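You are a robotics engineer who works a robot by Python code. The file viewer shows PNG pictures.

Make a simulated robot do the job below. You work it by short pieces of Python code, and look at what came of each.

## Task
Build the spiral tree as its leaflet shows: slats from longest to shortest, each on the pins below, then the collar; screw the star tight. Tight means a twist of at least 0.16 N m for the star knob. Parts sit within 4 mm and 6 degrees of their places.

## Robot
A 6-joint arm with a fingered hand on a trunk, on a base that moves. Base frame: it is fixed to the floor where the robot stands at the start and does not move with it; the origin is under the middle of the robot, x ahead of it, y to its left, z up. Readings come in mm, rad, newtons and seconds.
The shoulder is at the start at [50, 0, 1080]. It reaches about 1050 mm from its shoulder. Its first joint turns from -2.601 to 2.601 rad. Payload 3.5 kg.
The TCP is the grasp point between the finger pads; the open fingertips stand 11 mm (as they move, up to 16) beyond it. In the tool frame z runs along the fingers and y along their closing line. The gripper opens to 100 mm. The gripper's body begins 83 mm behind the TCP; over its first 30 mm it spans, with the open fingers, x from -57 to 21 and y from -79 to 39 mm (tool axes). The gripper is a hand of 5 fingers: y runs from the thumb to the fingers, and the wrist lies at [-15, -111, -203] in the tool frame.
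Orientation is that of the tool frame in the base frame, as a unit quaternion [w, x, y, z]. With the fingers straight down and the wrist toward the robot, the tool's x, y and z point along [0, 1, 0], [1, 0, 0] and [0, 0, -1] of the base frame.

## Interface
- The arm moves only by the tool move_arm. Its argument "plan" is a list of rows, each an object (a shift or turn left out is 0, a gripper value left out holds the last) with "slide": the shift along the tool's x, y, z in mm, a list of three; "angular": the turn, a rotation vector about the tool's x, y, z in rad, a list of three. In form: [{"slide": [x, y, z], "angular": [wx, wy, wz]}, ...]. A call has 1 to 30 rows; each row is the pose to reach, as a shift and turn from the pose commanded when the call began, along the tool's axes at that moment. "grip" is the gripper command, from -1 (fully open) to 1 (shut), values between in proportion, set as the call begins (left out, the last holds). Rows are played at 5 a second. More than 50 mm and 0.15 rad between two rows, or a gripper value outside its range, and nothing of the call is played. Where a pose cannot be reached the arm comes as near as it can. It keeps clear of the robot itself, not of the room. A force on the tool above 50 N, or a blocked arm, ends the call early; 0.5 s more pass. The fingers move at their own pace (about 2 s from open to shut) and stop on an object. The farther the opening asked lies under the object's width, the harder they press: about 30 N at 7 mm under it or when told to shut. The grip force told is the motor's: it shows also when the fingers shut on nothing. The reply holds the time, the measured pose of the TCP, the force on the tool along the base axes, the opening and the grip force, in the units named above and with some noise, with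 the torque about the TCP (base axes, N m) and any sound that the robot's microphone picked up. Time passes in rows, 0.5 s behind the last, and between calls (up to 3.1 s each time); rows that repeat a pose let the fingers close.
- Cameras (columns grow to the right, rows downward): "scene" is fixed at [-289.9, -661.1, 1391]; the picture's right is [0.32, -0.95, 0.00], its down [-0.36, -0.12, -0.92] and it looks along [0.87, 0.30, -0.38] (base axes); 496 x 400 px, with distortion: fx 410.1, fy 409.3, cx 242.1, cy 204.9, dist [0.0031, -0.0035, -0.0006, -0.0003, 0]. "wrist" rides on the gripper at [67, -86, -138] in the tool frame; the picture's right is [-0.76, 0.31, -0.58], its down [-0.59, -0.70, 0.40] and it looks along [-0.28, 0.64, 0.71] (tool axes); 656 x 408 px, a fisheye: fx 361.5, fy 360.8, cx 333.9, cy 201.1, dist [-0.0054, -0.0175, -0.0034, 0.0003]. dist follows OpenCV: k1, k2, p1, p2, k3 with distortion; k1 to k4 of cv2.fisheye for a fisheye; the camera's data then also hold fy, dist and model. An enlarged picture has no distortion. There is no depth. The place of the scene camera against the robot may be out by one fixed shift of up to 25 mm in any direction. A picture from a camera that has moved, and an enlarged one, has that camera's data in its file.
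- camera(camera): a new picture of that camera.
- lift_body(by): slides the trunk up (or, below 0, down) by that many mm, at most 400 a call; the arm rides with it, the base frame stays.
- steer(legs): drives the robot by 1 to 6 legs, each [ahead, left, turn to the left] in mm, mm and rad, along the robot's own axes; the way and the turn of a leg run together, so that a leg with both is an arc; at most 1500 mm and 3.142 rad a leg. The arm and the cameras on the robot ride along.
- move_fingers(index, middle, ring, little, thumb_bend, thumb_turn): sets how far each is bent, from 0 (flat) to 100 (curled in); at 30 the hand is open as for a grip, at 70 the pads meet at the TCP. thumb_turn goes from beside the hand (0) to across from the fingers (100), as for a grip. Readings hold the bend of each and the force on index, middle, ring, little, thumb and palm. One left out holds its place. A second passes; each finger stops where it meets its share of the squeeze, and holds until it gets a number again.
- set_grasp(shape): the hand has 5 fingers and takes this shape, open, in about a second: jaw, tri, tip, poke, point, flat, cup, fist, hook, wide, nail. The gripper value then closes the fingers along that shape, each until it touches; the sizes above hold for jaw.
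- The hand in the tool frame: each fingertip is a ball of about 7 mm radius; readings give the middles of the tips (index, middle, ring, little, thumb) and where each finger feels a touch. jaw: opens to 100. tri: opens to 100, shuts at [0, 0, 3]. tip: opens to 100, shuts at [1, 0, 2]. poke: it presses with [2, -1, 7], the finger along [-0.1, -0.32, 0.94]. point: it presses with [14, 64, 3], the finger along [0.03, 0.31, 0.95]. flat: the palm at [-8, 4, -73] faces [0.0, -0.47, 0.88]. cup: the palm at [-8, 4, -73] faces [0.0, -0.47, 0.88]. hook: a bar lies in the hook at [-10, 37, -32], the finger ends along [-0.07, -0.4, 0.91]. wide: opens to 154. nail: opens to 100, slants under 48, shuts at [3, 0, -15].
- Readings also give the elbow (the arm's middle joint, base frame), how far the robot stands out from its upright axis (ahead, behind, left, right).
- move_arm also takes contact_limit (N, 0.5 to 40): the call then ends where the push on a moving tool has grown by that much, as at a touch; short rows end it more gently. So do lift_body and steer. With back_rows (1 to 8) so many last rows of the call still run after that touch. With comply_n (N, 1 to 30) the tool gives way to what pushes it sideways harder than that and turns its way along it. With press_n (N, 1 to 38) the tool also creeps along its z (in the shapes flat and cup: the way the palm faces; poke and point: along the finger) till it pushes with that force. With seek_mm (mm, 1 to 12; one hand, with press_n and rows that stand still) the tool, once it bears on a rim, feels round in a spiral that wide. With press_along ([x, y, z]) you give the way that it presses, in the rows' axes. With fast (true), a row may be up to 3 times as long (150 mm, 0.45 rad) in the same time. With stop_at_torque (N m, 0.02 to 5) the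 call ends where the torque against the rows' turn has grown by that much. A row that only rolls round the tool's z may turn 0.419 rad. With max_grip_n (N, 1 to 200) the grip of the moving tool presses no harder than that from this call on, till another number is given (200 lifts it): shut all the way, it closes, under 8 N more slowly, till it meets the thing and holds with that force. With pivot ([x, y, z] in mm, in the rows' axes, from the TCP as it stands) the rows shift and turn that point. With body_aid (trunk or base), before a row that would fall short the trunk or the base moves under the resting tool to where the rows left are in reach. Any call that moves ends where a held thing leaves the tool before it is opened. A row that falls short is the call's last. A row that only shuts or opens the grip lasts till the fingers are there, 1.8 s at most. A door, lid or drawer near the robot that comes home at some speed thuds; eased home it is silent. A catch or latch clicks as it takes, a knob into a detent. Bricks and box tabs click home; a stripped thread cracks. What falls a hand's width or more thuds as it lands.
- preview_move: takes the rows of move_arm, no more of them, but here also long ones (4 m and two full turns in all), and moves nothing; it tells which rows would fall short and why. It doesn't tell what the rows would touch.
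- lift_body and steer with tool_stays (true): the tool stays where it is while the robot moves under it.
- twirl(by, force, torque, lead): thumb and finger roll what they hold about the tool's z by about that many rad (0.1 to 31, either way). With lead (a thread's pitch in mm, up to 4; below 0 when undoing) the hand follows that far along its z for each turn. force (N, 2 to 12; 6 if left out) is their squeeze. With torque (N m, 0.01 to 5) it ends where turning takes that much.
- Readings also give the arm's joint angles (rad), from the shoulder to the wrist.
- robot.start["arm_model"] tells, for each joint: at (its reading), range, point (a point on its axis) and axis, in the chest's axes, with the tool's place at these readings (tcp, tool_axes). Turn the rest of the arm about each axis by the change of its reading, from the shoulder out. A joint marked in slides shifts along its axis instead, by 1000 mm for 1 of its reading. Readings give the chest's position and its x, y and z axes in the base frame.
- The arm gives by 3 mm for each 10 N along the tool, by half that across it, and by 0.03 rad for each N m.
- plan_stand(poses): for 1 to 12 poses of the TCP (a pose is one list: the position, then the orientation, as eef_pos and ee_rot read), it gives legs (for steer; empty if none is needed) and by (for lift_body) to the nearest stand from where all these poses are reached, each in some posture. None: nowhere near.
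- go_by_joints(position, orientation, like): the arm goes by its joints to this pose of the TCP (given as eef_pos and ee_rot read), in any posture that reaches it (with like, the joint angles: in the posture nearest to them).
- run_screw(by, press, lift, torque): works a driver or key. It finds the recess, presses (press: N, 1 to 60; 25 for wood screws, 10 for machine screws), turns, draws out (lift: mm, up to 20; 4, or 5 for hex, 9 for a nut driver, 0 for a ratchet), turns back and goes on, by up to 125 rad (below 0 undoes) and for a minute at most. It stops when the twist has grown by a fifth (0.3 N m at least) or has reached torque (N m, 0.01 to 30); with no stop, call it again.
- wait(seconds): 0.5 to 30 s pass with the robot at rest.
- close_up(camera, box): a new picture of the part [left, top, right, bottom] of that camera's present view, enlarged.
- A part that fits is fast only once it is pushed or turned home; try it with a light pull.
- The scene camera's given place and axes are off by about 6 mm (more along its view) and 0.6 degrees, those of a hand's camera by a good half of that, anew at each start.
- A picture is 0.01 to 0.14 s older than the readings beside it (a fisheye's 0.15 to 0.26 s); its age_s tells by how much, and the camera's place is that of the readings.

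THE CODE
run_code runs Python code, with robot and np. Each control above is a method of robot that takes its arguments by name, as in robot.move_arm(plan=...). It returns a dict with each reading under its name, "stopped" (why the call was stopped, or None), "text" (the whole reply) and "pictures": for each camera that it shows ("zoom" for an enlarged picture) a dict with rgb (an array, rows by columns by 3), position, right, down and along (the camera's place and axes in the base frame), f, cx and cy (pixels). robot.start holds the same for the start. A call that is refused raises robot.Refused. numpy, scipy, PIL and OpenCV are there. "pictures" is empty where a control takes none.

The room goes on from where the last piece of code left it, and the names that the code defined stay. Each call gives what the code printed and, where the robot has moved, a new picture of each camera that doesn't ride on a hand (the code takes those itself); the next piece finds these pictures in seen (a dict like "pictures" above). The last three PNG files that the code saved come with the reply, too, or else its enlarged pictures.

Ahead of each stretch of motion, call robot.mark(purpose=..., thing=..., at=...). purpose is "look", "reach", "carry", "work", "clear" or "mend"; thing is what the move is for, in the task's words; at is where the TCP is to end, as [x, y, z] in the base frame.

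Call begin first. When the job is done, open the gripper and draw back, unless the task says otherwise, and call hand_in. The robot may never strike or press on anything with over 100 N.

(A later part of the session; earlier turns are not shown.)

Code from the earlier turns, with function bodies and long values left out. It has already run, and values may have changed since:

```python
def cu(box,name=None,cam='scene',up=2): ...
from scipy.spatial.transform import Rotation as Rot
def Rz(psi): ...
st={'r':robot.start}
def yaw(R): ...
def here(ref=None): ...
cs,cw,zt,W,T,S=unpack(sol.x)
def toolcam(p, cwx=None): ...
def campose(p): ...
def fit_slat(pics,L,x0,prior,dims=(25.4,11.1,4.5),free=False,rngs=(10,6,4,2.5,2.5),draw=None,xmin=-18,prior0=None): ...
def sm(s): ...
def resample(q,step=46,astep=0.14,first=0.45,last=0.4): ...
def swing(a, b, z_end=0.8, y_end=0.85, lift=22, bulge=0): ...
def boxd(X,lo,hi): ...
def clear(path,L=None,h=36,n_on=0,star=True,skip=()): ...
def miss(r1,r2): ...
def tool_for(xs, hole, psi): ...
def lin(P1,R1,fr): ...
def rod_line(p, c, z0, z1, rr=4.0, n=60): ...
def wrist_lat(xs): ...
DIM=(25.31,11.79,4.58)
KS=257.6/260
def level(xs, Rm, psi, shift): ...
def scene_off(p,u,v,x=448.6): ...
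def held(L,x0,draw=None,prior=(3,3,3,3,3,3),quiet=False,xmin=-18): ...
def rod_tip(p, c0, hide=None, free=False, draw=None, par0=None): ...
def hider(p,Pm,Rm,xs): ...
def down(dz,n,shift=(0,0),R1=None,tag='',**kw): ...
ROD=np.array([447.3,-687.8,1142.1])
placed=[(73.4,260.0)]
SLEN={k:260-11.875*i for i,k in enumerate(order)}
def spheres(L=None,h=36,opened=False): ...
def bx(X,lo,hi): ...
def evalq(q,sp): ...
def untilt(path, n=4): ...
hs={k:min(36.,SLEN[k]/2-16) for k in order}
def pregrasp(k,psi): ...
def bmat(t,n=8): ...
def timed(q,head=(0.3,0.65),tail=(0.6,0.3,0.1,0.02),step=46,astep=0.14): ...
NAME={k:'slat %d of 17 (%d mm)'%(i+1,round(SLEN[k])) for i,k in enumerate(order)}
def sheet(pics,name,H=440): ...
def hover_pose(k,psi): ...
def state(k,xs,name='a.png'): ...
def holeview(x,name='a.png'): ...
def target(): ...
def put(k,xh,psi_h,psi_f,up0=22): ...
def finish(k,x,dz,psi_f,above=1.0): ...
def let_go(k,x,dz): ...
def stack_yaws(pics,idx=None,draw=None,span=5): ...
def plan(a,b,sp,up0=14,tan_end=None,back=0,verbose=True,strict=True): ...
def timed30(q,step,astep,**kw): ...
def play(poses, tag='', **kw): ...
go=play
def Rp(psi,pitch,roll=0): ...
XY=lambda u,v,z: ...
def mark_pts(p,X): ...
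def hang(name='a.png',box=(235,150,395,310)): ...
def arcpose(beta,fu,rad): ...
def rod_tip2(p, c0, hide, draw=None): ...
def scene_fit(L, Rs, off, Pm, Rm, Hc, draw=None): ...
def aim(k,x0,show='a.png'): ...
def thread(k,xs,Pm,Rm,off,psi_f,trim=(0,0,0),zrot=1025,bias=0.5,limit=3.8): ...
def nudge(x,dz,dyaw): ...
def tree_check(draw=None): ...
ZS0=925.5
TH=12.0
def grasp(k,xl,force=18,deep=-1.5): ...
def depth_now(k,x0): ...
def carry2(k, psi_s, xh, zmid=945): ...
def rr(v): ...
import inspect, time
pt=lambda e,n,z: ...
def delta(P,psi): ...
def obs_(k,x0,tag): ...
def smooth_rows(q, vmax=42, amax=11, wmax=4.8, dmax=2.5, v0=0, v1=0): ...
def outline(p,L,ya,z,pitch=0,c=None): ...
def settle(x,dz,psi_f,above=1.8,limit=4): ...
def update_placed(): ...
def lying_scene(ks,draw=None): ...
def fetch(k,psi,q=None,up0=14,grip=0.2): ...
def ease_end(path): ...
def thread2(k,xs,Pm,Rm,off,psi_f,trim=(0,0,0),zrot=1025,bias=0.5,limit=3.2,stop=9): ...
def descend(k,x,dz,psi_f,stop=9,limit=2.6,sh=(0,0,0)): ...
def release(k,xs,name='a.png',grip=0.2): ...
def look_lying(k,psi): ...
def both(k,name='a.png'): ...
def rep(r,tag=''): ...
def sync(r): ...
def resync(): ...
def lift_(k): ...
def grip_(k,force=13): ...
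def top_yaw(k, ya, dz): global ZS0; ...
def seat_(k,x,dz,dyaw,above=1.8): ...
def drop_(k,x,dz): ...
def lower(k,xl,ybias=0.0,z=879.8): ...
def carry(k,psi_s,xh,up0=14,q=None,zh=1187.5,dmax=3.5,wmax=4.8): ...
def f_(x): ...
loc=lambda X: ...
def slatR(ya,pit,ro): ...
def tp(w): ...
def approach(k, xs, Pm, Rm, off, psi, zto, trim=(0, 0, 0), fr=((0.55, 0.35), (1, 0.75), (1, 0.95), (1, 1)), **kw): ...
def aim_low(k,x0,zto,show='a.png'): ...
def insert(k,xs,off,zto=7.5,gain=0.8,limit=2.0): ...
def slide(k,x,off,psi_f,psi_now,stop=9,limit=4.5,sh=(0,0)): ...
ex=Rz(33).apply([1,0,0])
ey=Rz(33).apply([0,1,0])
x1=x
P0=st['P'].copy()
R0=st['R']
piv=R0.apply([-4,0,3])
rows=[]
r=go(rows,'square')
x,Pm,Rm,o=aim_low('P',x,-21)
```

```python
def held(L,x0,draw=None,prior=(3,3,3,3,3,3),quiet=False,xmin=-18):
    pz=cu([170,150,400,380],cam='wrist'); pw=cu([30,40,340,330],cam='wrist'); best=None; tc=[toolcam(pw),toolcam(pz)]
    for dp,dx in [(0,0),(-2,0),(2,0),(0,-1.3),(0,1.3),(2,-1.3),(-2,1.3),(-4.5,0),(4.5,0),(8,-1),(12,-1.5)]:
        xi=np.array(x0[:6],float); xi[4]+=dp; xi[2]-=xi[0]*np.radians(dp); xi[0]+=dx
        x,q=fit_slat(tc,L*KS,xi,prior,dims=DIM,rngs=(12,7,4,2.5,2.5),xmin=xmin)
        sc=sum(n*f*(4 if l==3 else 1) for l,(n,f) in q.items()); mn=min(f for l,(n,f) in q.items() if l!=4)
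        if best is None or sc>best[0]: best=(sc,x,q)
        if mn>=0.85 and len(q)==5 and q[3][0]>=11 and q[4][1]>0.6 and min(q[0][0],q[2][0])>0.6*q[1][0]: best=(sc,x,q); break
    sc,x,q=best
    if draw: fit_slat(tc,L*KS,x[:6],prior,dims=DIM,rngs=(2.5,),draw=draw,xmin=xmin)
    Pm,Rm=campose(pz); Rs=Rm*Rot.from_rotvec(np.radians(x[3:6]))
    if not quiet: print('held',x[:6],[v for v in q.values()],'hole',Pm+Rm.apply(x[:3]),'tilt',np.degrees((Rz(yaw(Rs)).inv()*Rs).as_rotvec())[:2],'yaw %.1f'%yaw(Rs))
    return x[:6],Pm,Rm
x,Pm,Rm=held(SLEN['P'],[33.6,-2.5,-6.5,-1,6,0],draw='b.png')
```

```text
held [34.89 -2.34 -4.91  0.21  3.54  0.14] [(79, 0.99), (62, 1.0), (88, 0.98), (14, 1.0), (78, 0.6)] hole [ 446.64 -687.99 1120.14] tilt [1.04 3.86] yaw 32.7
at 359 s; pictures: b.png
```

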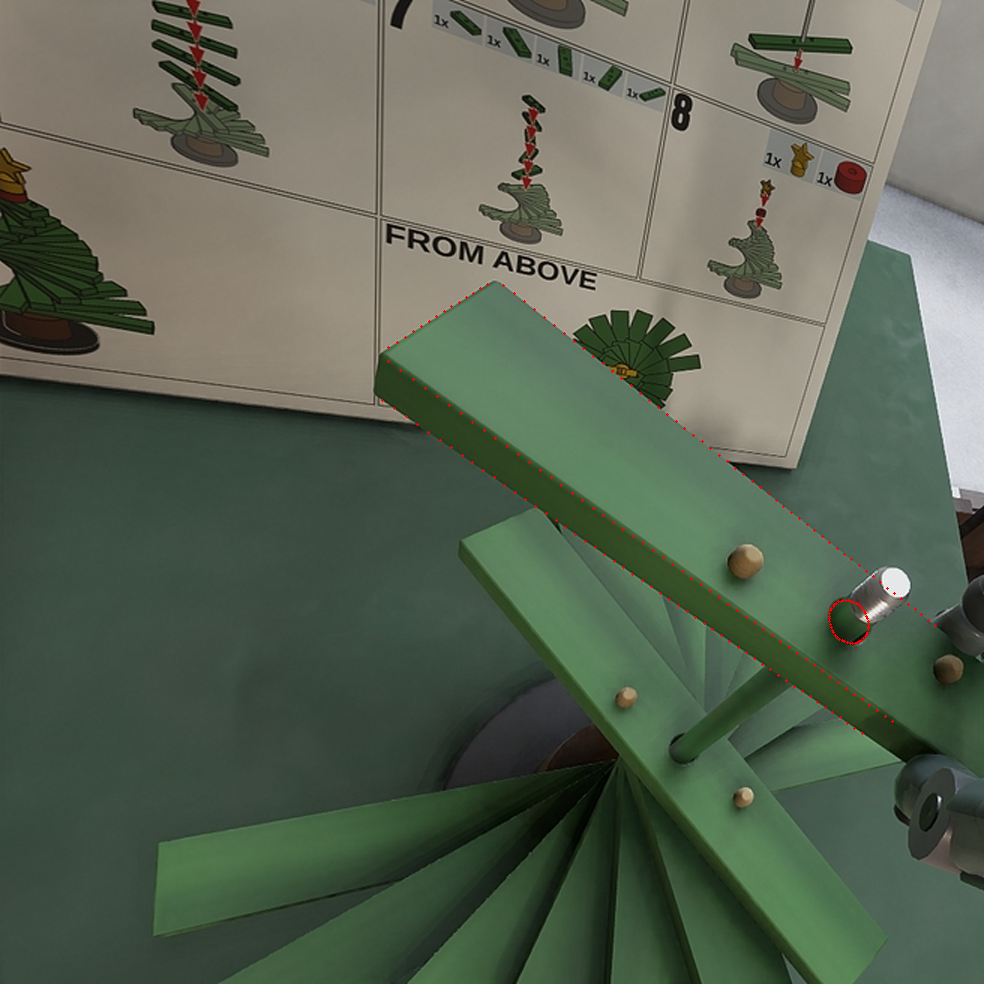

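```python
robot.mark(purpose='carry',thing=NAME['P'],at=[419,-709,1009.5])
dz=1120.5-(ZS0+TH*len(placed)); x[3]=-0.5
r=descend('P',x,dz,33.1,stop=9,sh=(0.6,0.45,0),limit=4.5)
x,dz,tl,ya=state('P',x); print(r['finger forces'])
if dz<14: ys=top_yaw('P',ya,dz)
```

```text
descend t 364.4 P [ 419.1 -709.9 1013.5] dP [ 0.85 -0.97 -1.08] dR [0.26 0.01 0.18] yaw 33.4 F [0.1, 0.7, -0.3] T [-0.01, 0.0, 0.0] w 17.7 gf 14.3 
held [34.65 -2.85 -5.08  0.26  4.66 -0.07] [(75, 0.97), (72, 1.0), (87, 0.98), (14, 1.0), (62, 0.47)] hole [ 446.77 -688.85 1017.88] tilt [0.85 1.26] yaw 33.4
over seat 7.7
[7.4, 6.3, 0.1, 0.0, 13.8, 0.0]
scene yaw 32.9 wrist 33.4
at 364 s; pictures: scene, a.png
```

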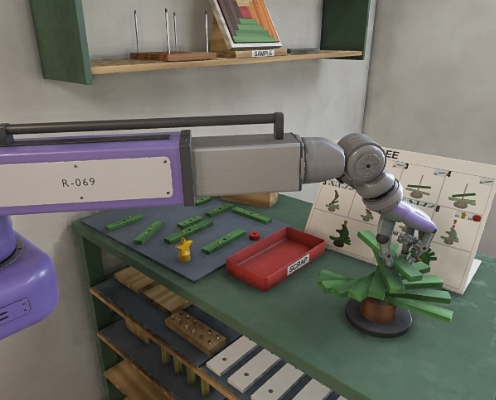

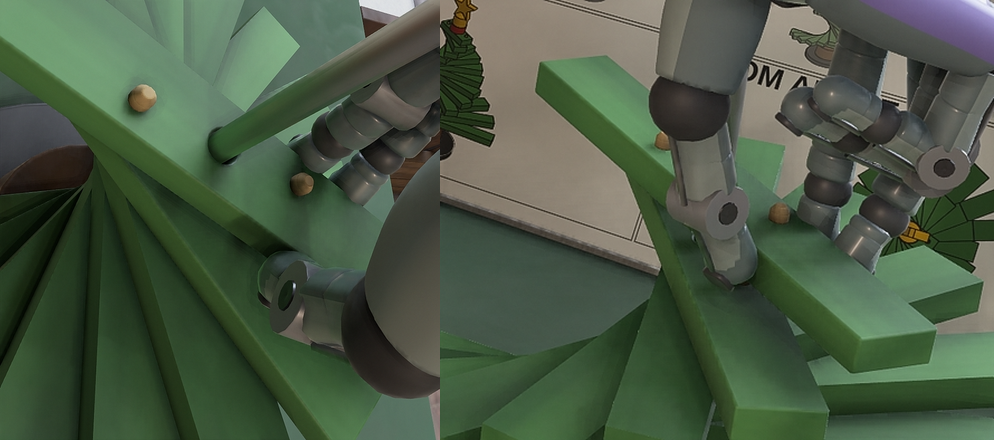

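```python
x,dz,tl,ya=seat_('P',x,dz,0.0)
if dz<4.2 and st['r']['ft_force'][2]<2.5 and not st['r']['stopped']: drop_('P',x,dz)
```

```text
seat 4.5 t 366.1 P [ 418.4 -709.6 1009.8] dP [ 0.15 -0.67 -0.28] dR [ 0.19 -0.12  0.22] yaw 33.4 F [2.1, 1.0, 1.1] T [0.02, -0.01, -0.01] w 17.7 gf 14.5 
held [34.69 -2.66 -5.36  0.19  4.84  0.32] [(76, 0.95), (70, 1.0), (88, 1.0), (14, 1.0), (62, 0.71)] hole [ 447.17 -688.28 1014.  ] tilt [0.78 1.49] yaw 33.1
over seat 4.1
[7.6, 6.2, 0.0, 0.1, 14.0, 0.0] [[9.2, 10.1, 3.6], [-8.8, 10.0, 3.3], None, None, [-0.4, -15.8, 3.0]]
open t 367.8 P [ 417.2 -710.4 1009.5] dP [-1.05 -1.47 -0.58] dR [ 0.19 -0.12  0.22] yaw 33.4 F [-0.5, 0.1, 0.0] T [0.04, -0.01, 0.01] w 39.6 gf 0.1 
held [35.82 -2.79 -1.34  1.63  3.38 -0.41] [(78, 0.97), (87, 1.0), (84, 0.89), (14, 0.86), (49, 0.78)] hole [ 447.13 -688.05 1009.43] tilt [ 2.27 -0.02] yaw 33.9
over seat -0.4
SEATED P
stack dev [ 0.6  1.9  0.7 -0.3  0.2 -0.6 -0.4  0.5]
at 368 s; pictures: scene, a.png
```

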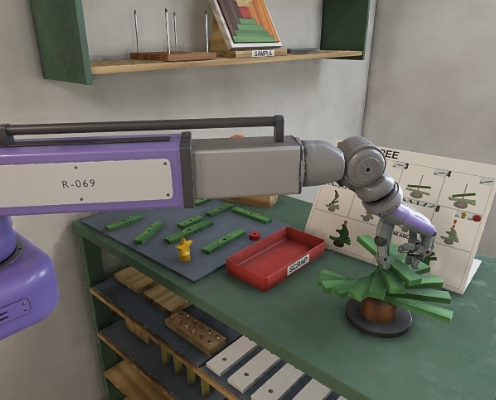

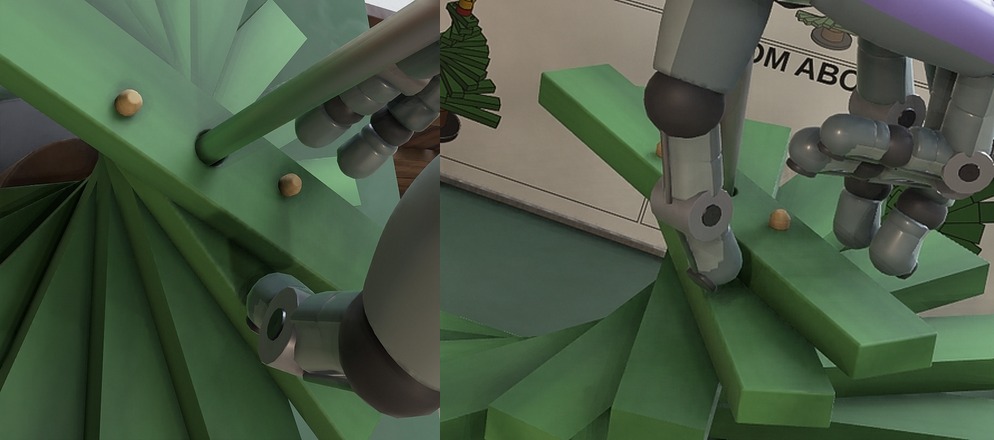

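```python
hs['L']=34
xl=fetch('L',-22.4)
r=lower('L',xl,z=880.2); r=grip_('L',14); xh=lift_('L'); both('L')
```

```text
plan cost 1011 len 948 {'rod': 15, 'mat': 6, 'star': 38, 'tree': 5, 'in': 11, 'pitch': 18}  
reach 22 t 373.1 P [ 634.7 -146.1  905.7] dP [ 0.65 -0.67 -0.3 ] dR [-0.22  0.04 -0.09] yaw -22.5 F [0.2, 0.1, 0.0] T [-0.01, -0.01, -0.05] w 39.6 gf 0.0 
lying [31.6   3.44 23.1  -0.12  0.25 -0.2 ] vs [32.67  0.53 24.66] [(93, 1.0), (87, 1.0), (86, 1.0), (14, 1.0), (96, 1.0)]
down t 374.2 P [ 631.8 -148.3  881.1] dP [ 1.6  -0.61  0.67] dR [-0.22  0.04 -0.28] yaw -22.5 F [0.2, 0.4, 1.0] T [0.04, -0.01, 0.02] w 39.4 gf 0.1 
[0.0, 0.0, 0.1, 0.1, 1.5, 0.0] [None, None, None, None, [3.2, -30.8, 12.5]]
touch t 374.6 P [ 631.8 -147.9  880.9] dP [ 1.6  -0.21  1.87] dR [-0.11  0.02 -0.28] yaw -22.5 F [1.3, 0.3, 7.1] T [0.11, -0.07, 0.04] w 39.8 gf 0.0 
[0.1, 1.1, 0.0, 0.0, 5.6, 0.0]
grip t 376.5 P [ 630.7 -146.9  880.5] dP [0.5  0.79 0.28] dR [-0.16 -0.2  -0.17] yaw -22.4 F [0.8, 1.0, 5.4] T [0.15, -0.07, 0.01] w 19.9 gf 14.0 
[6.3, 6.8, 0.0, 0.0, 17.5, 0.1] [[8.8, 7.5, 3.5], [-9.8, 8.2, 4.5], None, None, [1.4, -19.4, 5.0]]
lift t 377.5 P [ 632.3 -147.9  888.4] dP [ 2.1  -0.21 -0.82] dR [-0.25 -0.07 -0.17] yaw -22.4 F [-1.2, -0.4, -0.6] T [0.0, 0.03, -0.01] w 19.5 gf 14.4 
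[6.4, 7.3, 0.0, 0.0, 13.9, 0.0] [[9.3, 7.9, 3.4], [-8.8, 8.4, 4.6], None, None, [0.7, -18.2, 2.7]]
held [34.73 -4.46 -1.14 -1.2  -0.96  0.42] [(85, 1.0), (85, 1.0), (84, 1.0), (1, 1.0), (96, 1.0)] hole [ 666.42 -157.1   889.25] tilt [-1.48 -0.8 ] yaw -22.9
at 378 s; pictures: scene, a.png
```

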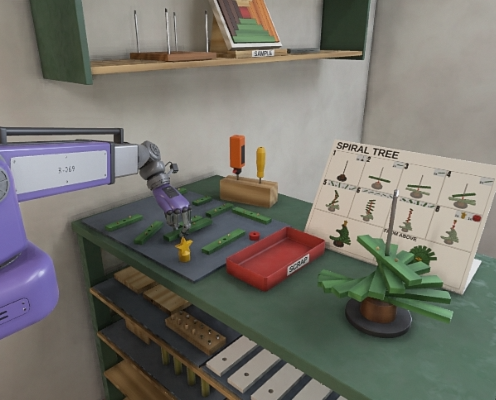

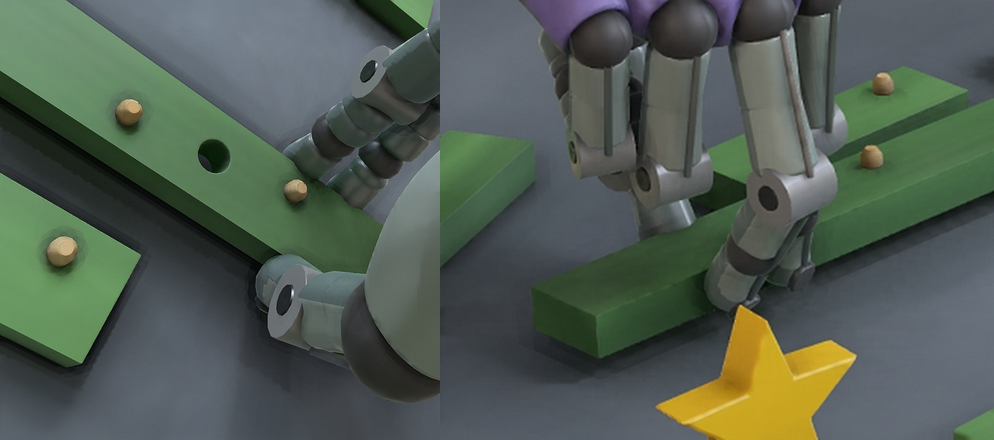

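```python
src=inspect.getsource(grip_).replace("if F<1.2:","if F<1.2 and r['finger forces'][4]<0.8:").replace("1.2,7)","0.9,7)"); exec(src)
pf=target()-180; print(pf)
r=carry('L',pf,xh,zh=1189); print(r['joint angles'])
xs,Pm,Rm,off,ok=aim('L',xh,'b.png'); assert ok
xs[3]*=0.6
r=approach('L',xs,Pm,Rm,off,pf,17,fr=((0.6,0.27),(1,0.65),(1,0.91),(1,1))); print(r['joint angles'])
xs,Pm,Rm,off=aim_low('L',xs,17)
```

```text
53.099999999999994
plan cost 998 len 981 {'rod': 20, 'mat': 3, 'star': 30, 'in': 12, 'pitch': 18, 'cam': 39}  
carry 30 f 0.7 t 384.6 P [ 429.1 -719.3 1188.3] dP [-1.1  -0.95 -0.7 ] dR [ 0.1   0.05 -0.1 ] yaw 53.3 F [0.3, -0.6, -0.4] T [-0.02, -0.01, 0.01] w 19.3 gf 14.1 
[6.5, 7.3, 0.0, 0.0, 13.8, 0.1] [[9.4, 9.1, 3.2], [-8.7, 9.0, 3.6], None, None, [-0.1, -17.4, 2.9]]
[0.789, 1.847, 0.0, 0.199, 0.337, -1.295, -0.56]
held [34.83 -4.13  0.95 -0.4  -4.21  0.93] [(86, 0.99), (85, 1.0), (83, 0.99), (14, 0.93), (96, 0.99)] hole [ 449.55 -688.17 1187.78] tilt [-0.39 -4.2 ] yaw 52.4
tip [ 449.04 -686.35] (np.float64(5.85), np.float64(-0.45), np.float64(-0.4), 0.78, 1.02) wrist off [ 0.51 -1.82 45.47] scene shift [ 1.09 -0.18] (164, 341) left [ 0.55 -0.18] => off [ 0.44 -1.28 45.5 ]
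approach t 385.7 P [ 429.5 -718.9 1157.4] dP [-0.63 -1.65 -0.5 ] dR [0.11 0.06 0.06] yaw 54.1 F [-0.7, -0.9, 0.0] T [-0.02, -0.02, 0.0] w 18.6 gf 14.0 
[0.81, 1.796, 0.0, 0.199, 0.41, -1.297, -0.581]
held [34.82 -3.66  1.   -0.26 -4.42  1.55] [(87, 0.93), (85, 1.0), (84, 1.0), (14, 1.0), (95, 0.92)] hole [ 448.25 -687.4  1158.73] tilt [ 0.06 -0.13] yaw 52.6
low: wrist lateral 1.38 [0.79 0.62] width 7.727040635345606 40 scene [-1.35 -0.67] (132, 337) left [-0.1  -0.04] => off [ 2.01 -0.45 16.01]
at 386 s; pictures: scene, b.png, a.png
```

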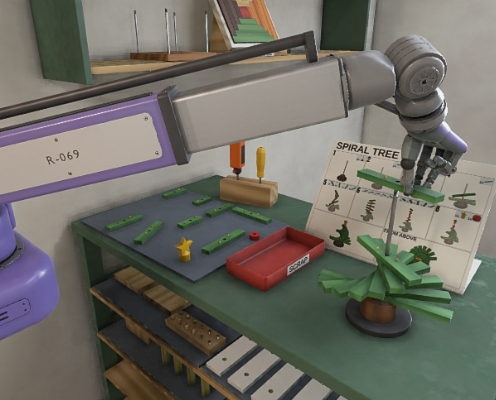

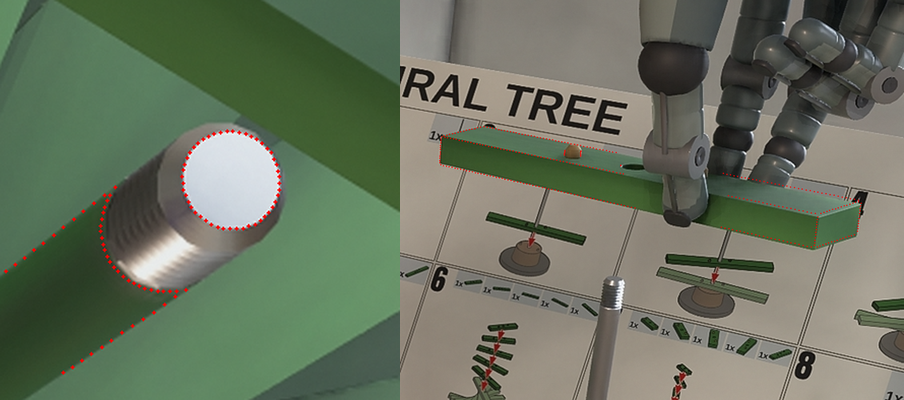

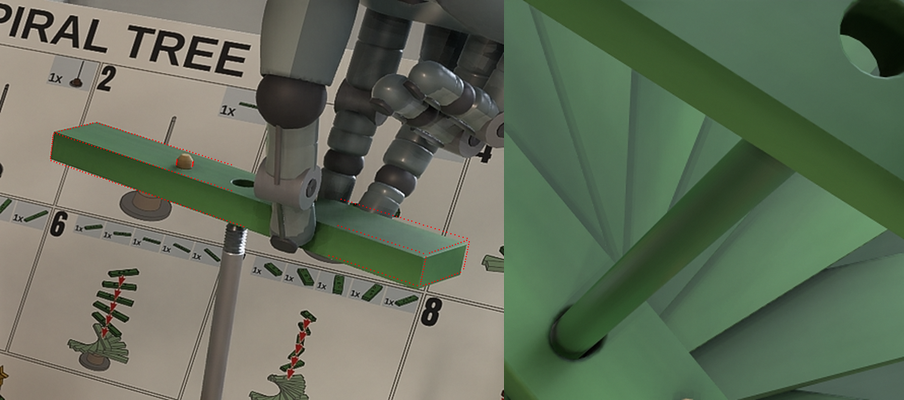

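```python
def insert(k,xs,off,zto=4.0,gain=0.8,limit=2.0):
    P0=st['P'].copy(); sh=-np.r_[off[:2],0]*gain; D=off[2]-zto
    r=go([(P0+sh*f-[0,0,D*g],st['R']) for f,g in [(1,0.12),(1,0.3),(1,0.5),(1,0.7),(1,0.9),(1,1)]],'insert',contact_limit=limit)
    x,Pm,Rm,o=aim_low(k,xs,zto+0.3); print('in-hand change',(x-xs).round(1),r['finger forces'],r['joint angles']); return x,Pm,Rm,o
xs2,Pm,Rm,off=insert('L',xs,off)
```

```text
insert t 387.3 P [ 429.1 -717.5 1145.4] dP [ 0.58 -0.6  -0.49] dR [0.11 0.06 0.06] yaw 54.1 F [0.4, -0.3, -0.5] T [0.01, 0.0, -0.01] w 18.6 gf 13.1 
held [34.84 -2.9   1.1   0.02 -4.48  2.35] [(84, 0.94), (86, 1.0), (84, 0.99), (14, 1.0), (93, 1.0)] hole [ 448.02 -687.59 1146.08] tilt [ 0.45 -0.15] yaw 51.8
low: wrist lateral 0.69 [0.78 0.62] width 7.760288165377199 28 scene [-0.23 -0.29] (184, 338) left [-0.02 -0.01] => off [0.7  0.2  3.95]
in-hand change [ 0.   0.8  0.1  0.3 -0.1  0.8] [6.9, 6.8, 0.0, 0.1, 13.7, 0.0] [0.812, 1.78, 0.0, 0.195, 0.414, -1.279, -0.588]
at 387 s; pictures: scene, a.png
```

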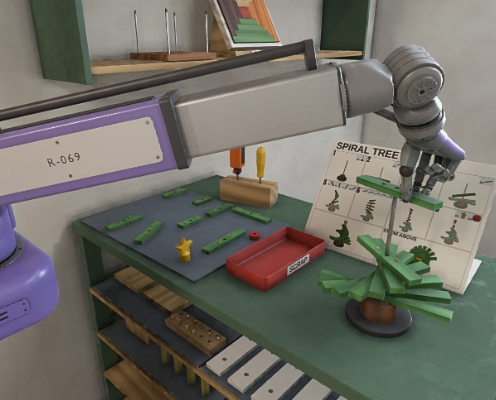

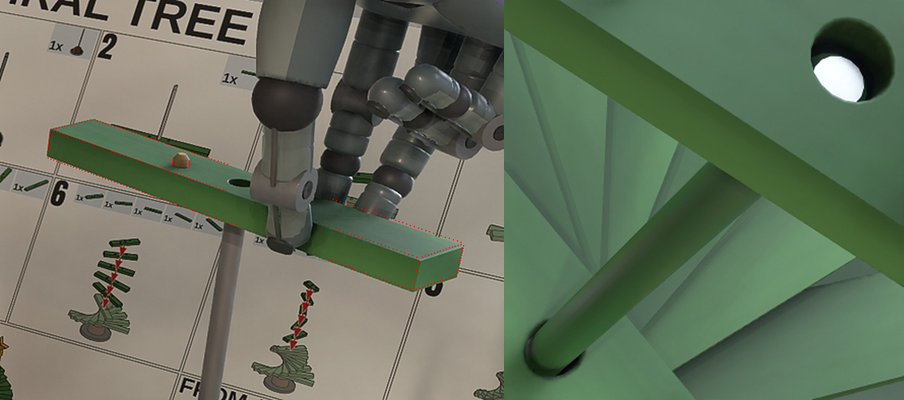

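```python
def shoulder(k,xs,off,zto=-3.0,gain=0.9):
    P0=st['P'].copy(); sh=-np.r_[off[:2],0]*gain; D=off[2]-zto
    r=go([(P0+sh-[0,0,D*g],st['R']) for g in (0.25,0.5,0.7,0.87,1)],'shoulder',contact_limit=2.5)
    x,Pm,Rm,o=aim_low(k,xs,zto+1); print('in-hand change',(x-xs).round(1),r['finger forces'],r['joint angles']); return x,Pm,Rm,o
xs3,Pm,Rm,off=shoulder('L',xs2,off)
```

```text
shoulder t 388.8 P [ 428.2 -718.3 1137.1] dP [ 0.31 -1.22 -1.84] dR [0.11 0.06 0.06] yaw 54.1 F [0.7, -0.1, -0.4] T [-0.04, 0.02, 0.01] w 18.5 gf 14.1 
held [34.21 -3.23 -2.4  -0.01  1.25  1.54] [(82, 0.96), (87, 1.0), (85, 1.0), (14, 1.0), (88, 0.91)] hole [ 446.49 -689.17 1142.15] tilt [0.38 5.58] yaw 52.6
low: wrist lateral -0.98 [0.79 0.61] width 7.700255490839325 24 scene [1.   3.58] (66, 339) left [0.12 0.13] => off [-1.34  0.32  1.87]
in-hand change [-0.6 -0.3 -3.5 -0.   5.7 -0.8] [7.3, 6.9, 0.1, 0.1, 13.6, 0.0] [0.812, 1.77, 0.0, 0.194, 0.415, -1.271, -0.593]
at 389 s; pictures: scene, a.png
```

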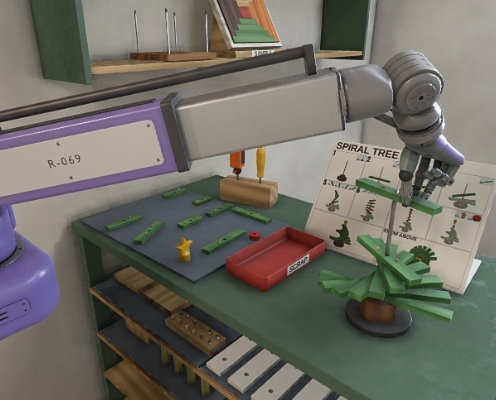

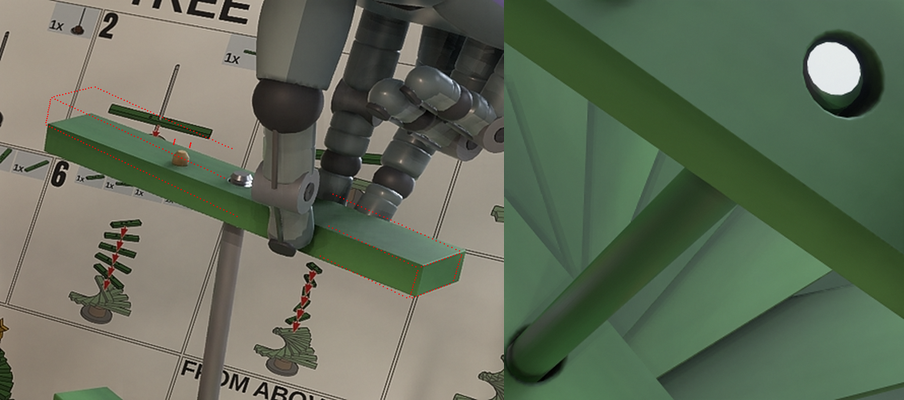

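```python
x=xs2+[0,0,-0.8,0,1.2,0]
r=slide('L',x,np.array([0,0,-2.5]),pf,52.6)
x,dz,tl,ya=state('L',x); print(r['finger forces'])
if dz<14: ys=top_yaw('L',ya,dz)
```

```text
slide t 393.6 P [ 428.7 -716.9 1029.6] dP [ 0.55  0.33 -0.24] dR [ 0.1   0.05 -0.18] yaw 54.4 F [0.2, -0.3, 0.5] T [-0.01, -0.01, -0.06] w 18.6 gf 14.1 
held [34.6  -3.26 -0.17  0.03 -3.2   2.  ] [(78, 0.97), (86, 1.0), (85, 1.0), (14, 0.86), (74, 0.89)] hole [ 446.93 -687.56 1033.31] tilt [0.29 1.02] yaw 52.5
over seat 11.3
[7.3, 7.3, 0.0, 0.0, 13.7, 0.1]
scene yaw 49.7 wrist 52.5
at 394 s; pictures: scene, a.png
```

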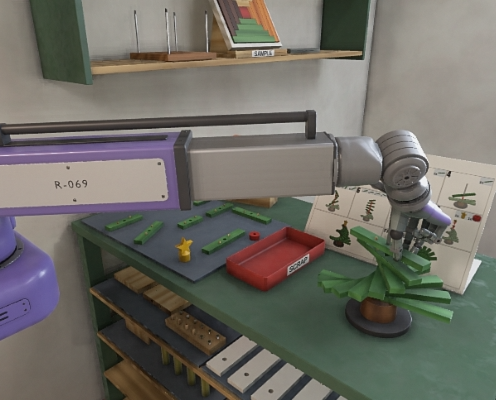

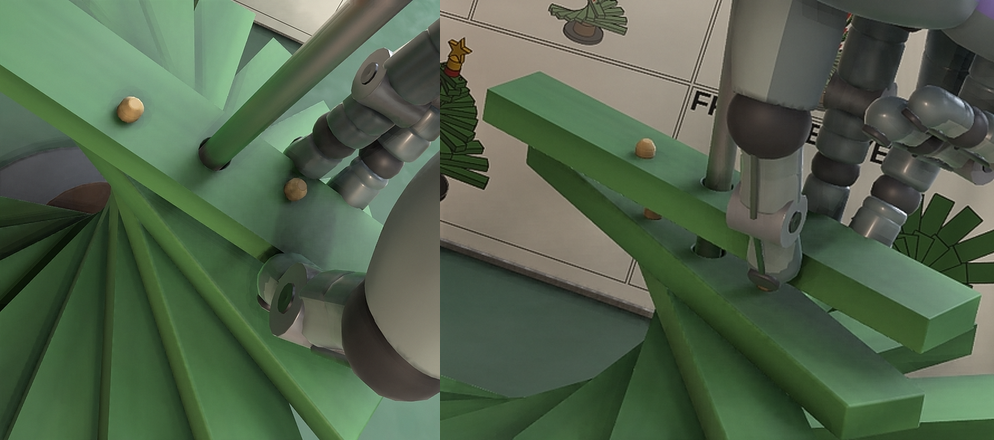

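```python
x,dz,tl,ya=seat_('L',x,dz,0.8)
if dz<4.2 and st['r']['ft_force'][2]<2.5 and not st['r']['stopped']: drop_('L',x,dz)
```

```text
seat 8.6 t 394.8 P [ 429.6 -718.1 1021.4] dP [ 1.03 -0.63  0.16] dR [0.19 0.07 0.1 ] yaw 55.5 F [1.2, -0.1, 1.1] T [-0.01, 0.02, -0.04] w 18.6 gf 13.7 
held [34.59 -3.12  0.25 -0.01 -3.59  2.05] [(80, 0.97), (86, 1.0), (85, 1.0), (14, 1.0), (77, 0.91)] hole [ 447.7  -687.2  1022.92] tilt [0.29 0.7 ] yaw 53.4
over seat 1.8
[7.3, 7.4, 0.0, 0.1, 13.7, 0.0] [[8.1, 8.0, 4.4], [-9.2, 9.0, 4.6], None, None, [-0.4, -17.5, 3.4]]
open t 396.7 P [ 429.4 -717.9 1021.3] dP [ 0.83 -0.43  0.06] dR [0.19 0.07 0.1 ] yaw 55.5 F [0.2, 0.1, 0.0] T [0.01, -0.01, 0.01] w 40.4 gf 0.1 
held [34.64 -3.07  1.85 -1.05 -5.39  2.38] [(80, 0.97), (86, 1.0), (85, 1.0), (14, 1.0), (74, 0.86)] hole [ 447.64 -686.89 1021.3 ] tilt [-0.75 -1.07] yaw 53.1
over seat 0.2
SEATED L
stack dev [ 0.6  1.8  0.6 -0.4  0.2 -0.5 -0.4  0.   0. ]
at 397 s; pictures: scene, a.png
```

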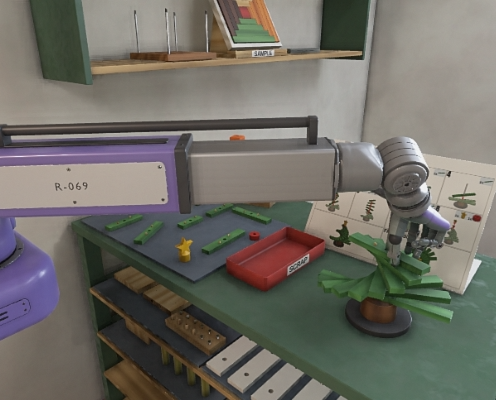

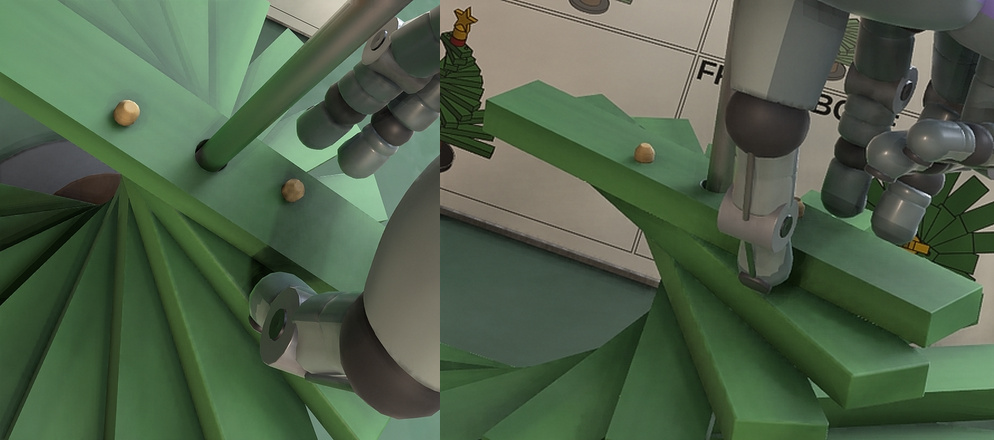

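```python
hs['N']=33
psi=np.degrees(S['N'][2])+180
xl=fetch('N',psi)
r=lower('N',xl,z=880.2); r=grip_('N',14); xh=lift_('N'); both('N')
```

```text
plan cost 1065 len 996 {'rod': 14, 'tray': 25, 'mat': 6, 'tree': 4, 'pitch': 24, 'cam': 5}  
reach 22 t 401.8 P [ 671.2 -286.4  904.3] dP [-0.77  0.56 -1.7 ] dR [0.25 0.07 0.17] yaw 160.2 F [0.6, -0.2, 0.5] T [-0.01, -0.01, 0.0] w 40.4 gf 0.1 
lying [34.39 -3.62 23.16 -0.22 -0.01  0.33] vs [33.96 -0.76 23.89] [(89, 1.0), (80, 1.0), (79, 1.0), (14, 1.0), (93, 0.9)]
down t 403.1 P [ 670.1 -291.2  881. ] dP [ 0.45 -1.03 -0.71] dR [0.25 0.07 0.03] yaw 159.7 F [0.9, 0.8, 2.2] T [-0.01, 0.05, -0.03] w 40.5 gf 0.0 
[0.0, 0.2, 0.1, 0.1, 1.2, 0.0] [None, None, None, None, [3.8, -29.5, 12.0]]
grip t 404.1 P [ 669.9 -291.4  881.4] dP [ 0.25 -1.23 -0.31] dR [0.25 0.07 0.03] yaw 159.7 F [-0.3, 0.1, 3.7] T [-0.08, 0.05, -0.03] w 24.3 gf 0.1 
[0.1, 1.4, 0.0, 0.1, 4.1, 0.1] [None, [-7.5, 11.1, 3.6], None, None, [2.6, -20.5, 9.0]]
wait t 404.6 P [ 669.9 -291.6  881.2] dP [ 0.25 -1.43 -0.51] dR [0.13 0.09 0.03] yaw 159.7 F [1.2, -1.6, 2.2] T [-0.07, 0.02, 0.03] w 21.2 gf 13.8 
[2.4, 3.9, 0.0, 0.1, 8.9, 0.1]
lift t 405.6 P [ 669.3 -290.9  889.8] dP [-0.35 -0.73 -0.91] dR [0.25 0.07 0.03] yaw 159.7 F [-0.3, 0.6, -1.0] T [0.04, 0.02, -0.03] w 20.9 gf 14.4 
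[6.2, 7.7, 0.0, 0.0, 13.9, 0.0] [[9.6, 11.9, 2.5], [-9.8, 10.0, 3.9], None, None, [-0.1, -15.6, 2.6]]
held [33.58  0.54 -1.03 -1.49  0.57  4.11] [(79, 1.0), (86, 1.0), (85, 1.0), (14, 1.0), (93, 0.84)] hole [ 637.98 -277.93  890.74] tilt [-1.76  0.73] yaw 155.5
at 406 s; pictures: scene, a.png
```

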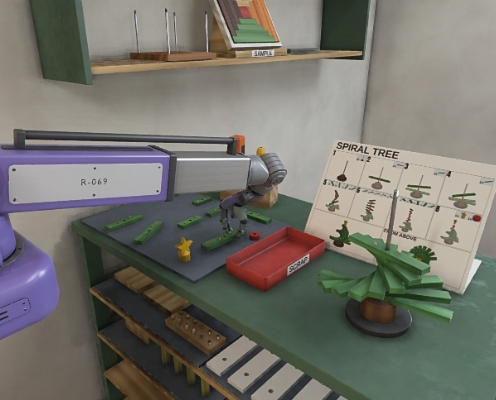

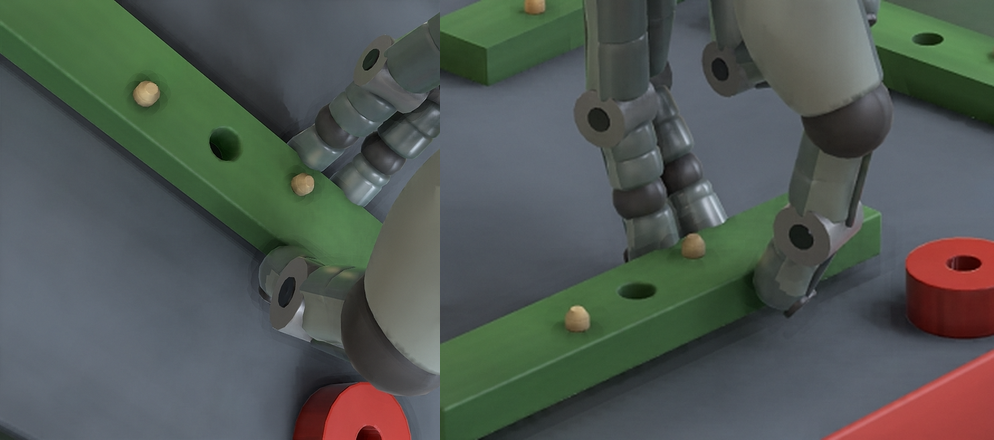

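```python
def carry(k,psi_s,xh,up0=14,q=None,zh=1189,dmax=3.5,wmax=4.8,fmax=0.4):
    psi_h=psi_s+xh[5]*0.8; resync()
    a=here(); b=[*(np.r_[ROD[:2],0]-Rz(psi_h).apply([xh[0],xh[1],0]))[:2],zh,psi_h]
    if q is None: q=plan(a,b,spheres(SLEN[k],hs[k]+0.5),up0=up0)
    robot.mark(purpose='carry',thing=NAME[k],at=[b[0],b[1],ZS0+TH*len(placed)])
    def fit30(q,**kw):
        for f in np.arange(0,fmax+0.01,0.1):
            p=smooth_rows(q,vmax=42+7*f,amax=11+3*f,wmax=wmax+(8.2-wmax)*f,dmax=dmax+(7-dmax)*f,**kw)
            if len(p)<=29: break
        return p,f
    path,f=fit30(q)
    if len(path)>29:
        # too long for one call: a soft join half way
        mid=path[len(path)-27][0] if len(path)<40 else path[len(path)//2][0]; ym=yaw(path[len(path)-27][1] if len(path)<40 else path[len(path)//2][1])
        i=int(np.argmin(np.linalg.norm(q[:,:3]-mid,axis=1)+np.abs((q[:,3]-ym+180)%360-180)))
        p1,f=fit30(q[:i+1],v1=4); r=go(untilt(p1),'carry A %d f %.1f'%(len(p1),f))
        if r['stopped']: raise Exception(r['stopped'])
        path,f=fit30(q[i:],v0=4)
    else: path=untilt(path)
    path=ease_end(path); r=go(path,'carry %d f %.1f'%(len(path),f)); print(r['finger forces'],r.get('touch'))
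    if r['stopped']: raise Exception(r['stopped'])
    return r
def over(k,xh,pf,**kw):
    r=carry(k,pf,xh,**kw)
    xs,Pm,Rm,off,ok=aim(k,xh,'b.png')
    if not ok: raise Exception('aim')
    xs[3]*=0.6
    r=approach(k,xs,Pm,Rm,off,pf,17.5,fr=((0.6,0.27),(1,0.65),(1,0.91),(1,1))); print(r['joint angles'])
    return aim_low(k,xs,17)
pf=target()-180; print(pf)
xs,Pm,Rm,off=over('N',xh,pf)
```

```text
73.1
plan cost 947 len 932 {'rod': 27, 'tray': 27, 'mat': 4, 'star': 26, 'pitch': 25, 'cam': 5}  
carry 26 f 0.0 t 411.9 P [ 438.7 -719.9 1192. ] dP [-0.17  0.41  3.  ] dR [-0.2  -0.3   0.12] yaw 76.5 F [-0.3, 0.3, -0.1] T [0.0, 0.04, 0.01] w 20.9 gf 14.1 
[6.0, 8.0, 0.0, 0.1, 13.9, 0.0] [[8.5, 11.6, 3.1], [-7.9, 9.8, 4.0], None, None, [0.6, -15.4, 3.0]]
held [32.95 -0.02 -2.11  2.7   0.75  3.21] [(80, 0.99), (86, 1.0), (83, 1.0), (11, 1.0), (67, 0.67)] hole [ 448.56 -687.15 1192.95] tilt [2.39 0.61] yaw 73.4
tip [ 449.   -687.11] (np.float64(1.05), np.float64(0.95), np.float64(0.95), 0.85, 1.08) wrist off [-0.45 -0.05 51.4 ] scene shift [ 0.39 -1.38] (215, 353) left [ 0.37 -0.22] => off [-0.04 -0.04 50.09]
approach t 413.1 P [ 438.5 -720.5 1157.5] dP [-0.29 -0.24  0.68] dR [-0.13 -0.1  -0.08] yaw 76.0 F [-0.7, -0.3, -1.0] T [-0.02, -0.04, 0.0] w 20.9 gf 13.7 
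[0.822, 1.789, 0.0, 0.223, 0.546, -1.398, -0.981]
held [33.33  0.2  -1.   -0.73  0.56  3.31] [(80, 0.99), (85, 1.0), (83, 1.0), (12, 1.0), (88, 0.8)] hole [ 447.6  -688.22 1159.44] tilt [-2.1  -0.13] yaw 72.8
low: wrist lateral 0.67 [0.59 0.8 ] width 7.7229720435060525 40 scene [ 0.39 -0.08] (182, 353) left [0.04 0.  ] => off [-0.04  0.92 17.06]
at 413 s; pictures: scene, b.png, a.png
```

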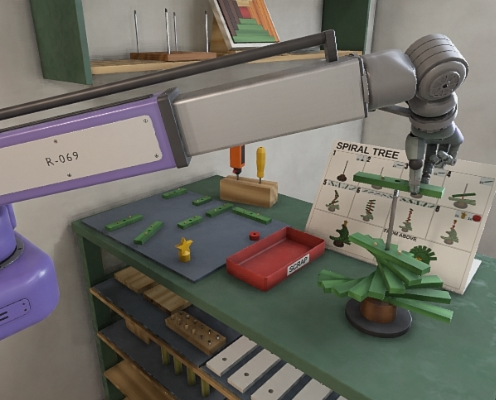

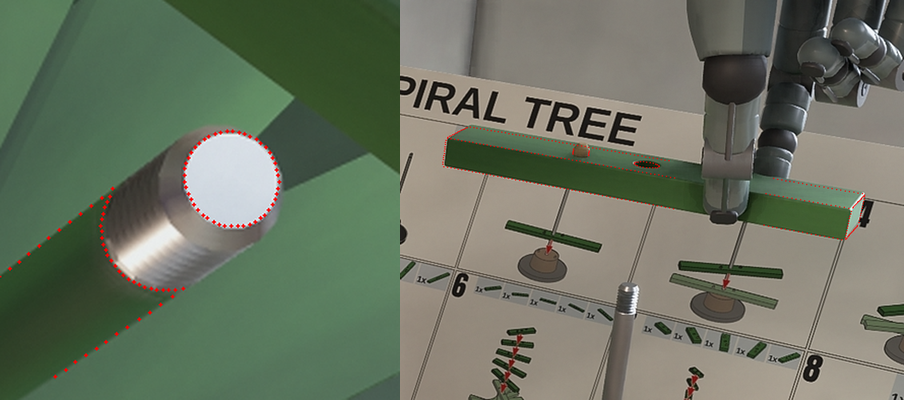

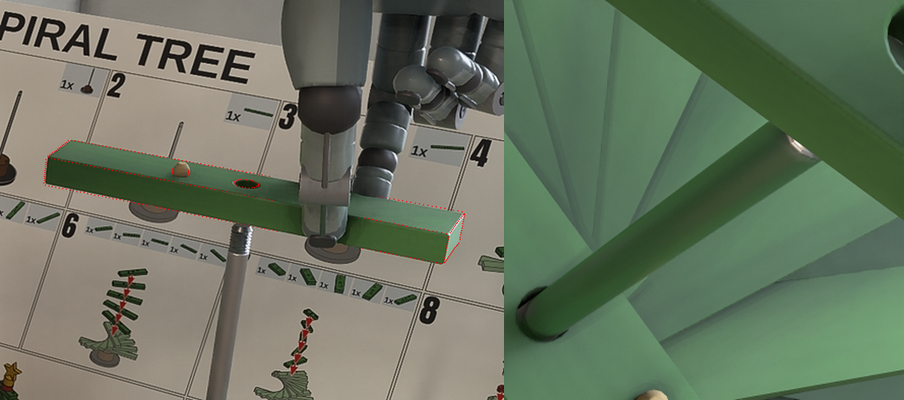

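```python
xs2,Pm,Rm,off=insert('N',xs,off)
if abs(xs2[4]-xs[4])<1.5 and off[2]<6 and not st['r']['stopped']: xs3,Pm,Rm,off=shoulder('N',xs2,off)
```

```text
insert t 414.6 P [ 437.7 -719.3 1145. ] dP [-1.13  1.69  1.25] dR [-0.11  0.06 -0.17] yaw 75.9 F [0.1, -0.1, -0.6] T [-0.03, 0.02, 0.02] w 20.9 gf 13.8 
held [33.31  0.19 -1.01 -0.73  0.61  3.28] [(78, 1.0), (86, 1.0), (84, 0.99), (10, 1.0), (92, 0.61)] hole [ 447.49 -688.06 1147.34] tilt [-1.99 -0.01] yaw 72.8
low: wrist lateral 0.11 [0.6 0.8] width 7.797521506793986 34 scene [-0.19  0.03] (234, 352) left [-0.02 -0.  ] => off [ 0.27 -0.09  4.26]
in-hand change [-0. -0. -0.  0.  0. -0.] [5.9, 8.0, 0.1, 0.0, 13.9, 0.1] [0.822, 1.772, 0.0, 0.22, 0.548, -1.384, -0.99]
shoulder t 415.8 P [ 438.4 -721.1 1137.8] dP [-0.18 -0.2   1.31] dR [-0.11  0.06 -0.17] yaw 75.9 F [0.3, 0.3, 0.0] T [-0.02, 0.0, -0.02] w 20.9 gf 14.3 
held [33.55  0.22 -1.02 -0.68  0.26  3.45] [(79, 1.0), (85, 1.0), (84, 1.0), (13, 1.0), (76, 0.63)] hole [ 448.37 -687.83 1138.26] tilt [-1.96 -0.34] yaw 72.6
low: wrist lateral 0.61 [0.59 0.81] width 7.798635394313005 33 scene [-0.18 -0.85] (178, 353) left [-0.03 -0.03] => off [ 0.51  0.33 -2.93]
in-hand change [ 0.2  0.  -0.   0.1 -0.3  0.2] [6.0, 7.9, 0.1, 0.0, 13.9, 0.0] [0.822, 1.761, 0.0, 0.22, 0.548, -1.374, -0.995]
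at 416 s; pictures: scene, a.png
```

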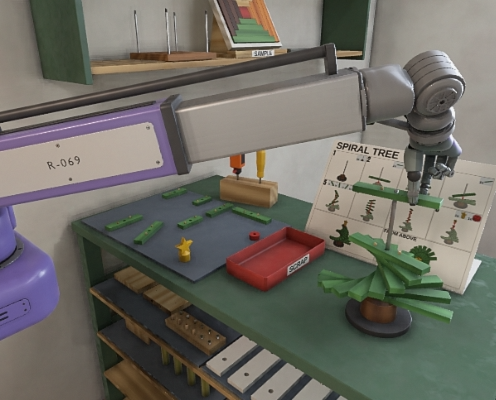

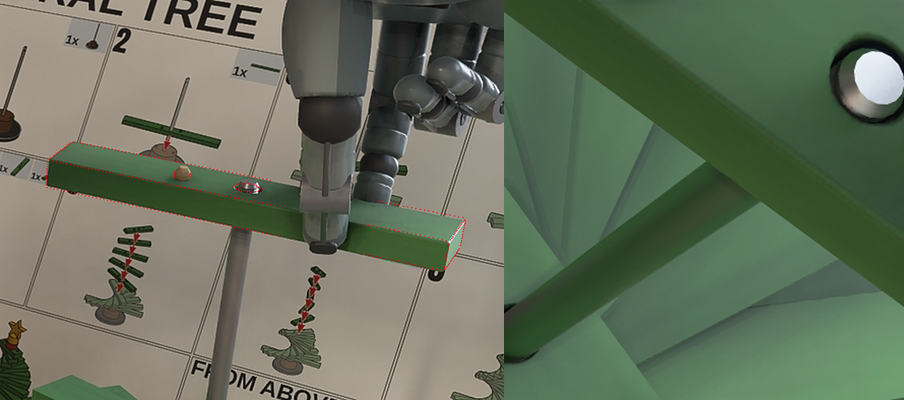

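```python
r=slide('N',xs3,off,pf,72.7,sh=(-0.3,-0.2))
x,dz,tl,ya=state('N',xs3); print(r['finger forces'])
```

```text
slide t 420.3 P [ 438.6 -719.6 1040.4] dP [0.09 1.56 0.59] dR [0.05 0.05 0.  ] yaw 76.5 F [-0.2, -0.8, -0.1] T [-0.02, 0.01, -0.03] w 20.8 gf 14.0 
held [33.24 -0.1  -1.16 -0.96  0.58  3.02] [(75, 0.96), (85, 1.0), (83, 0.99), (11, 1.0), (86, 0.72)] hole [ 447.18 -687.01 1042.08] tilt [-2.22 -0.02] yaw 73.6
over seat 8.1
[6.2, 8.6, 0.0, 0.0, 14.5, 0.0]
at 420 s; pictures: scene, a.png
```

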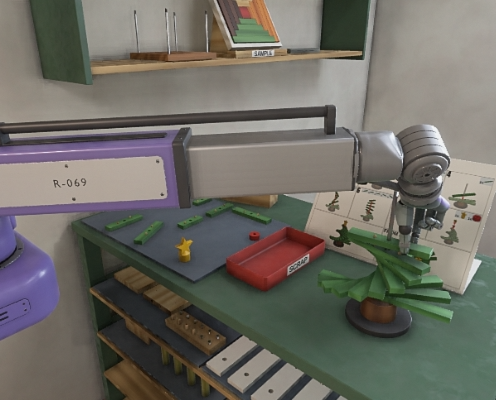

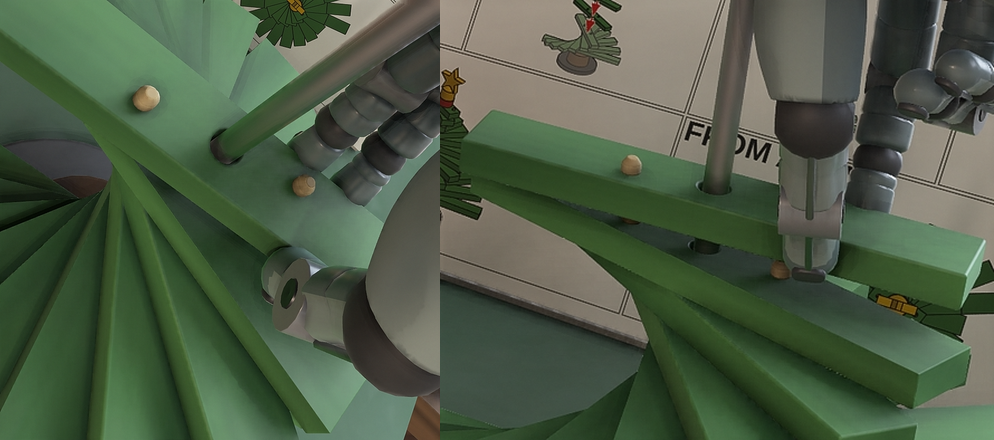

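```python
x,dz,tl,ya=seat_('N',x,dz,-0.4)
if dz<4.2 and st['r']['ft_force'][2]<2.5 and not st['r']['stopped']: drop_('N',x,dz)
```

```text
seat 6.3 t 421.6 P [ 438.  -719.8 1034.6] dP [-0.28  1.31  1.11] dR [-0.02  0.13 -0.17] yaw 75.9 F [0.4, 0.6, 0.0] T [-0.04, 0.01, 0.01] w 21.5 gf 14.0 
held [33.31 -0.39 -1.27 -1.49  0.5   2.92] [(76, 0.99), (85, 1.0), (79, 1.0), (12, 1.0), (74, 0.72)] hole [ 448.02 -687.25 1035.72] tilt [-2.68 -0.01] yaw 73.1
over seat 2.1
[5.8, 8.9, 0.1, 0.0, 14.8, 0.1] [[8.5, 10.9, 3.4], [-7.3, 10.3, 4.0], None, None, [-0.4, -15.1, 3.4]]
open t 423.2 P [ 438.  -719.8 1034.7] dP [-0.28  1.31  1.21] dR [-0.02  0.13 -0.17] yaw 75.9 F [1.0, -0.2, 0.4] T [-0.02, 0.01, 0.0] w 39.0 gf 0.0 
held [33.61 -0.48  1.9  -0.19  0.24  2.14] [(77, 0.95), (84, 1.0), (80, 0.96), (10, 0.9), (82, 0.78)] hole [ 448.06 -687.05 1032.63] tilt [-1.38 -0.3 ] yaw 73.9
over seat -1.0
SEATED N
stack dev [ 0.7  1.7  0.7 -0.4  0.2 -0.5 -0.5 -0.1 -1.1  1.1]
at 423 s; pictures: scene, a.png
```

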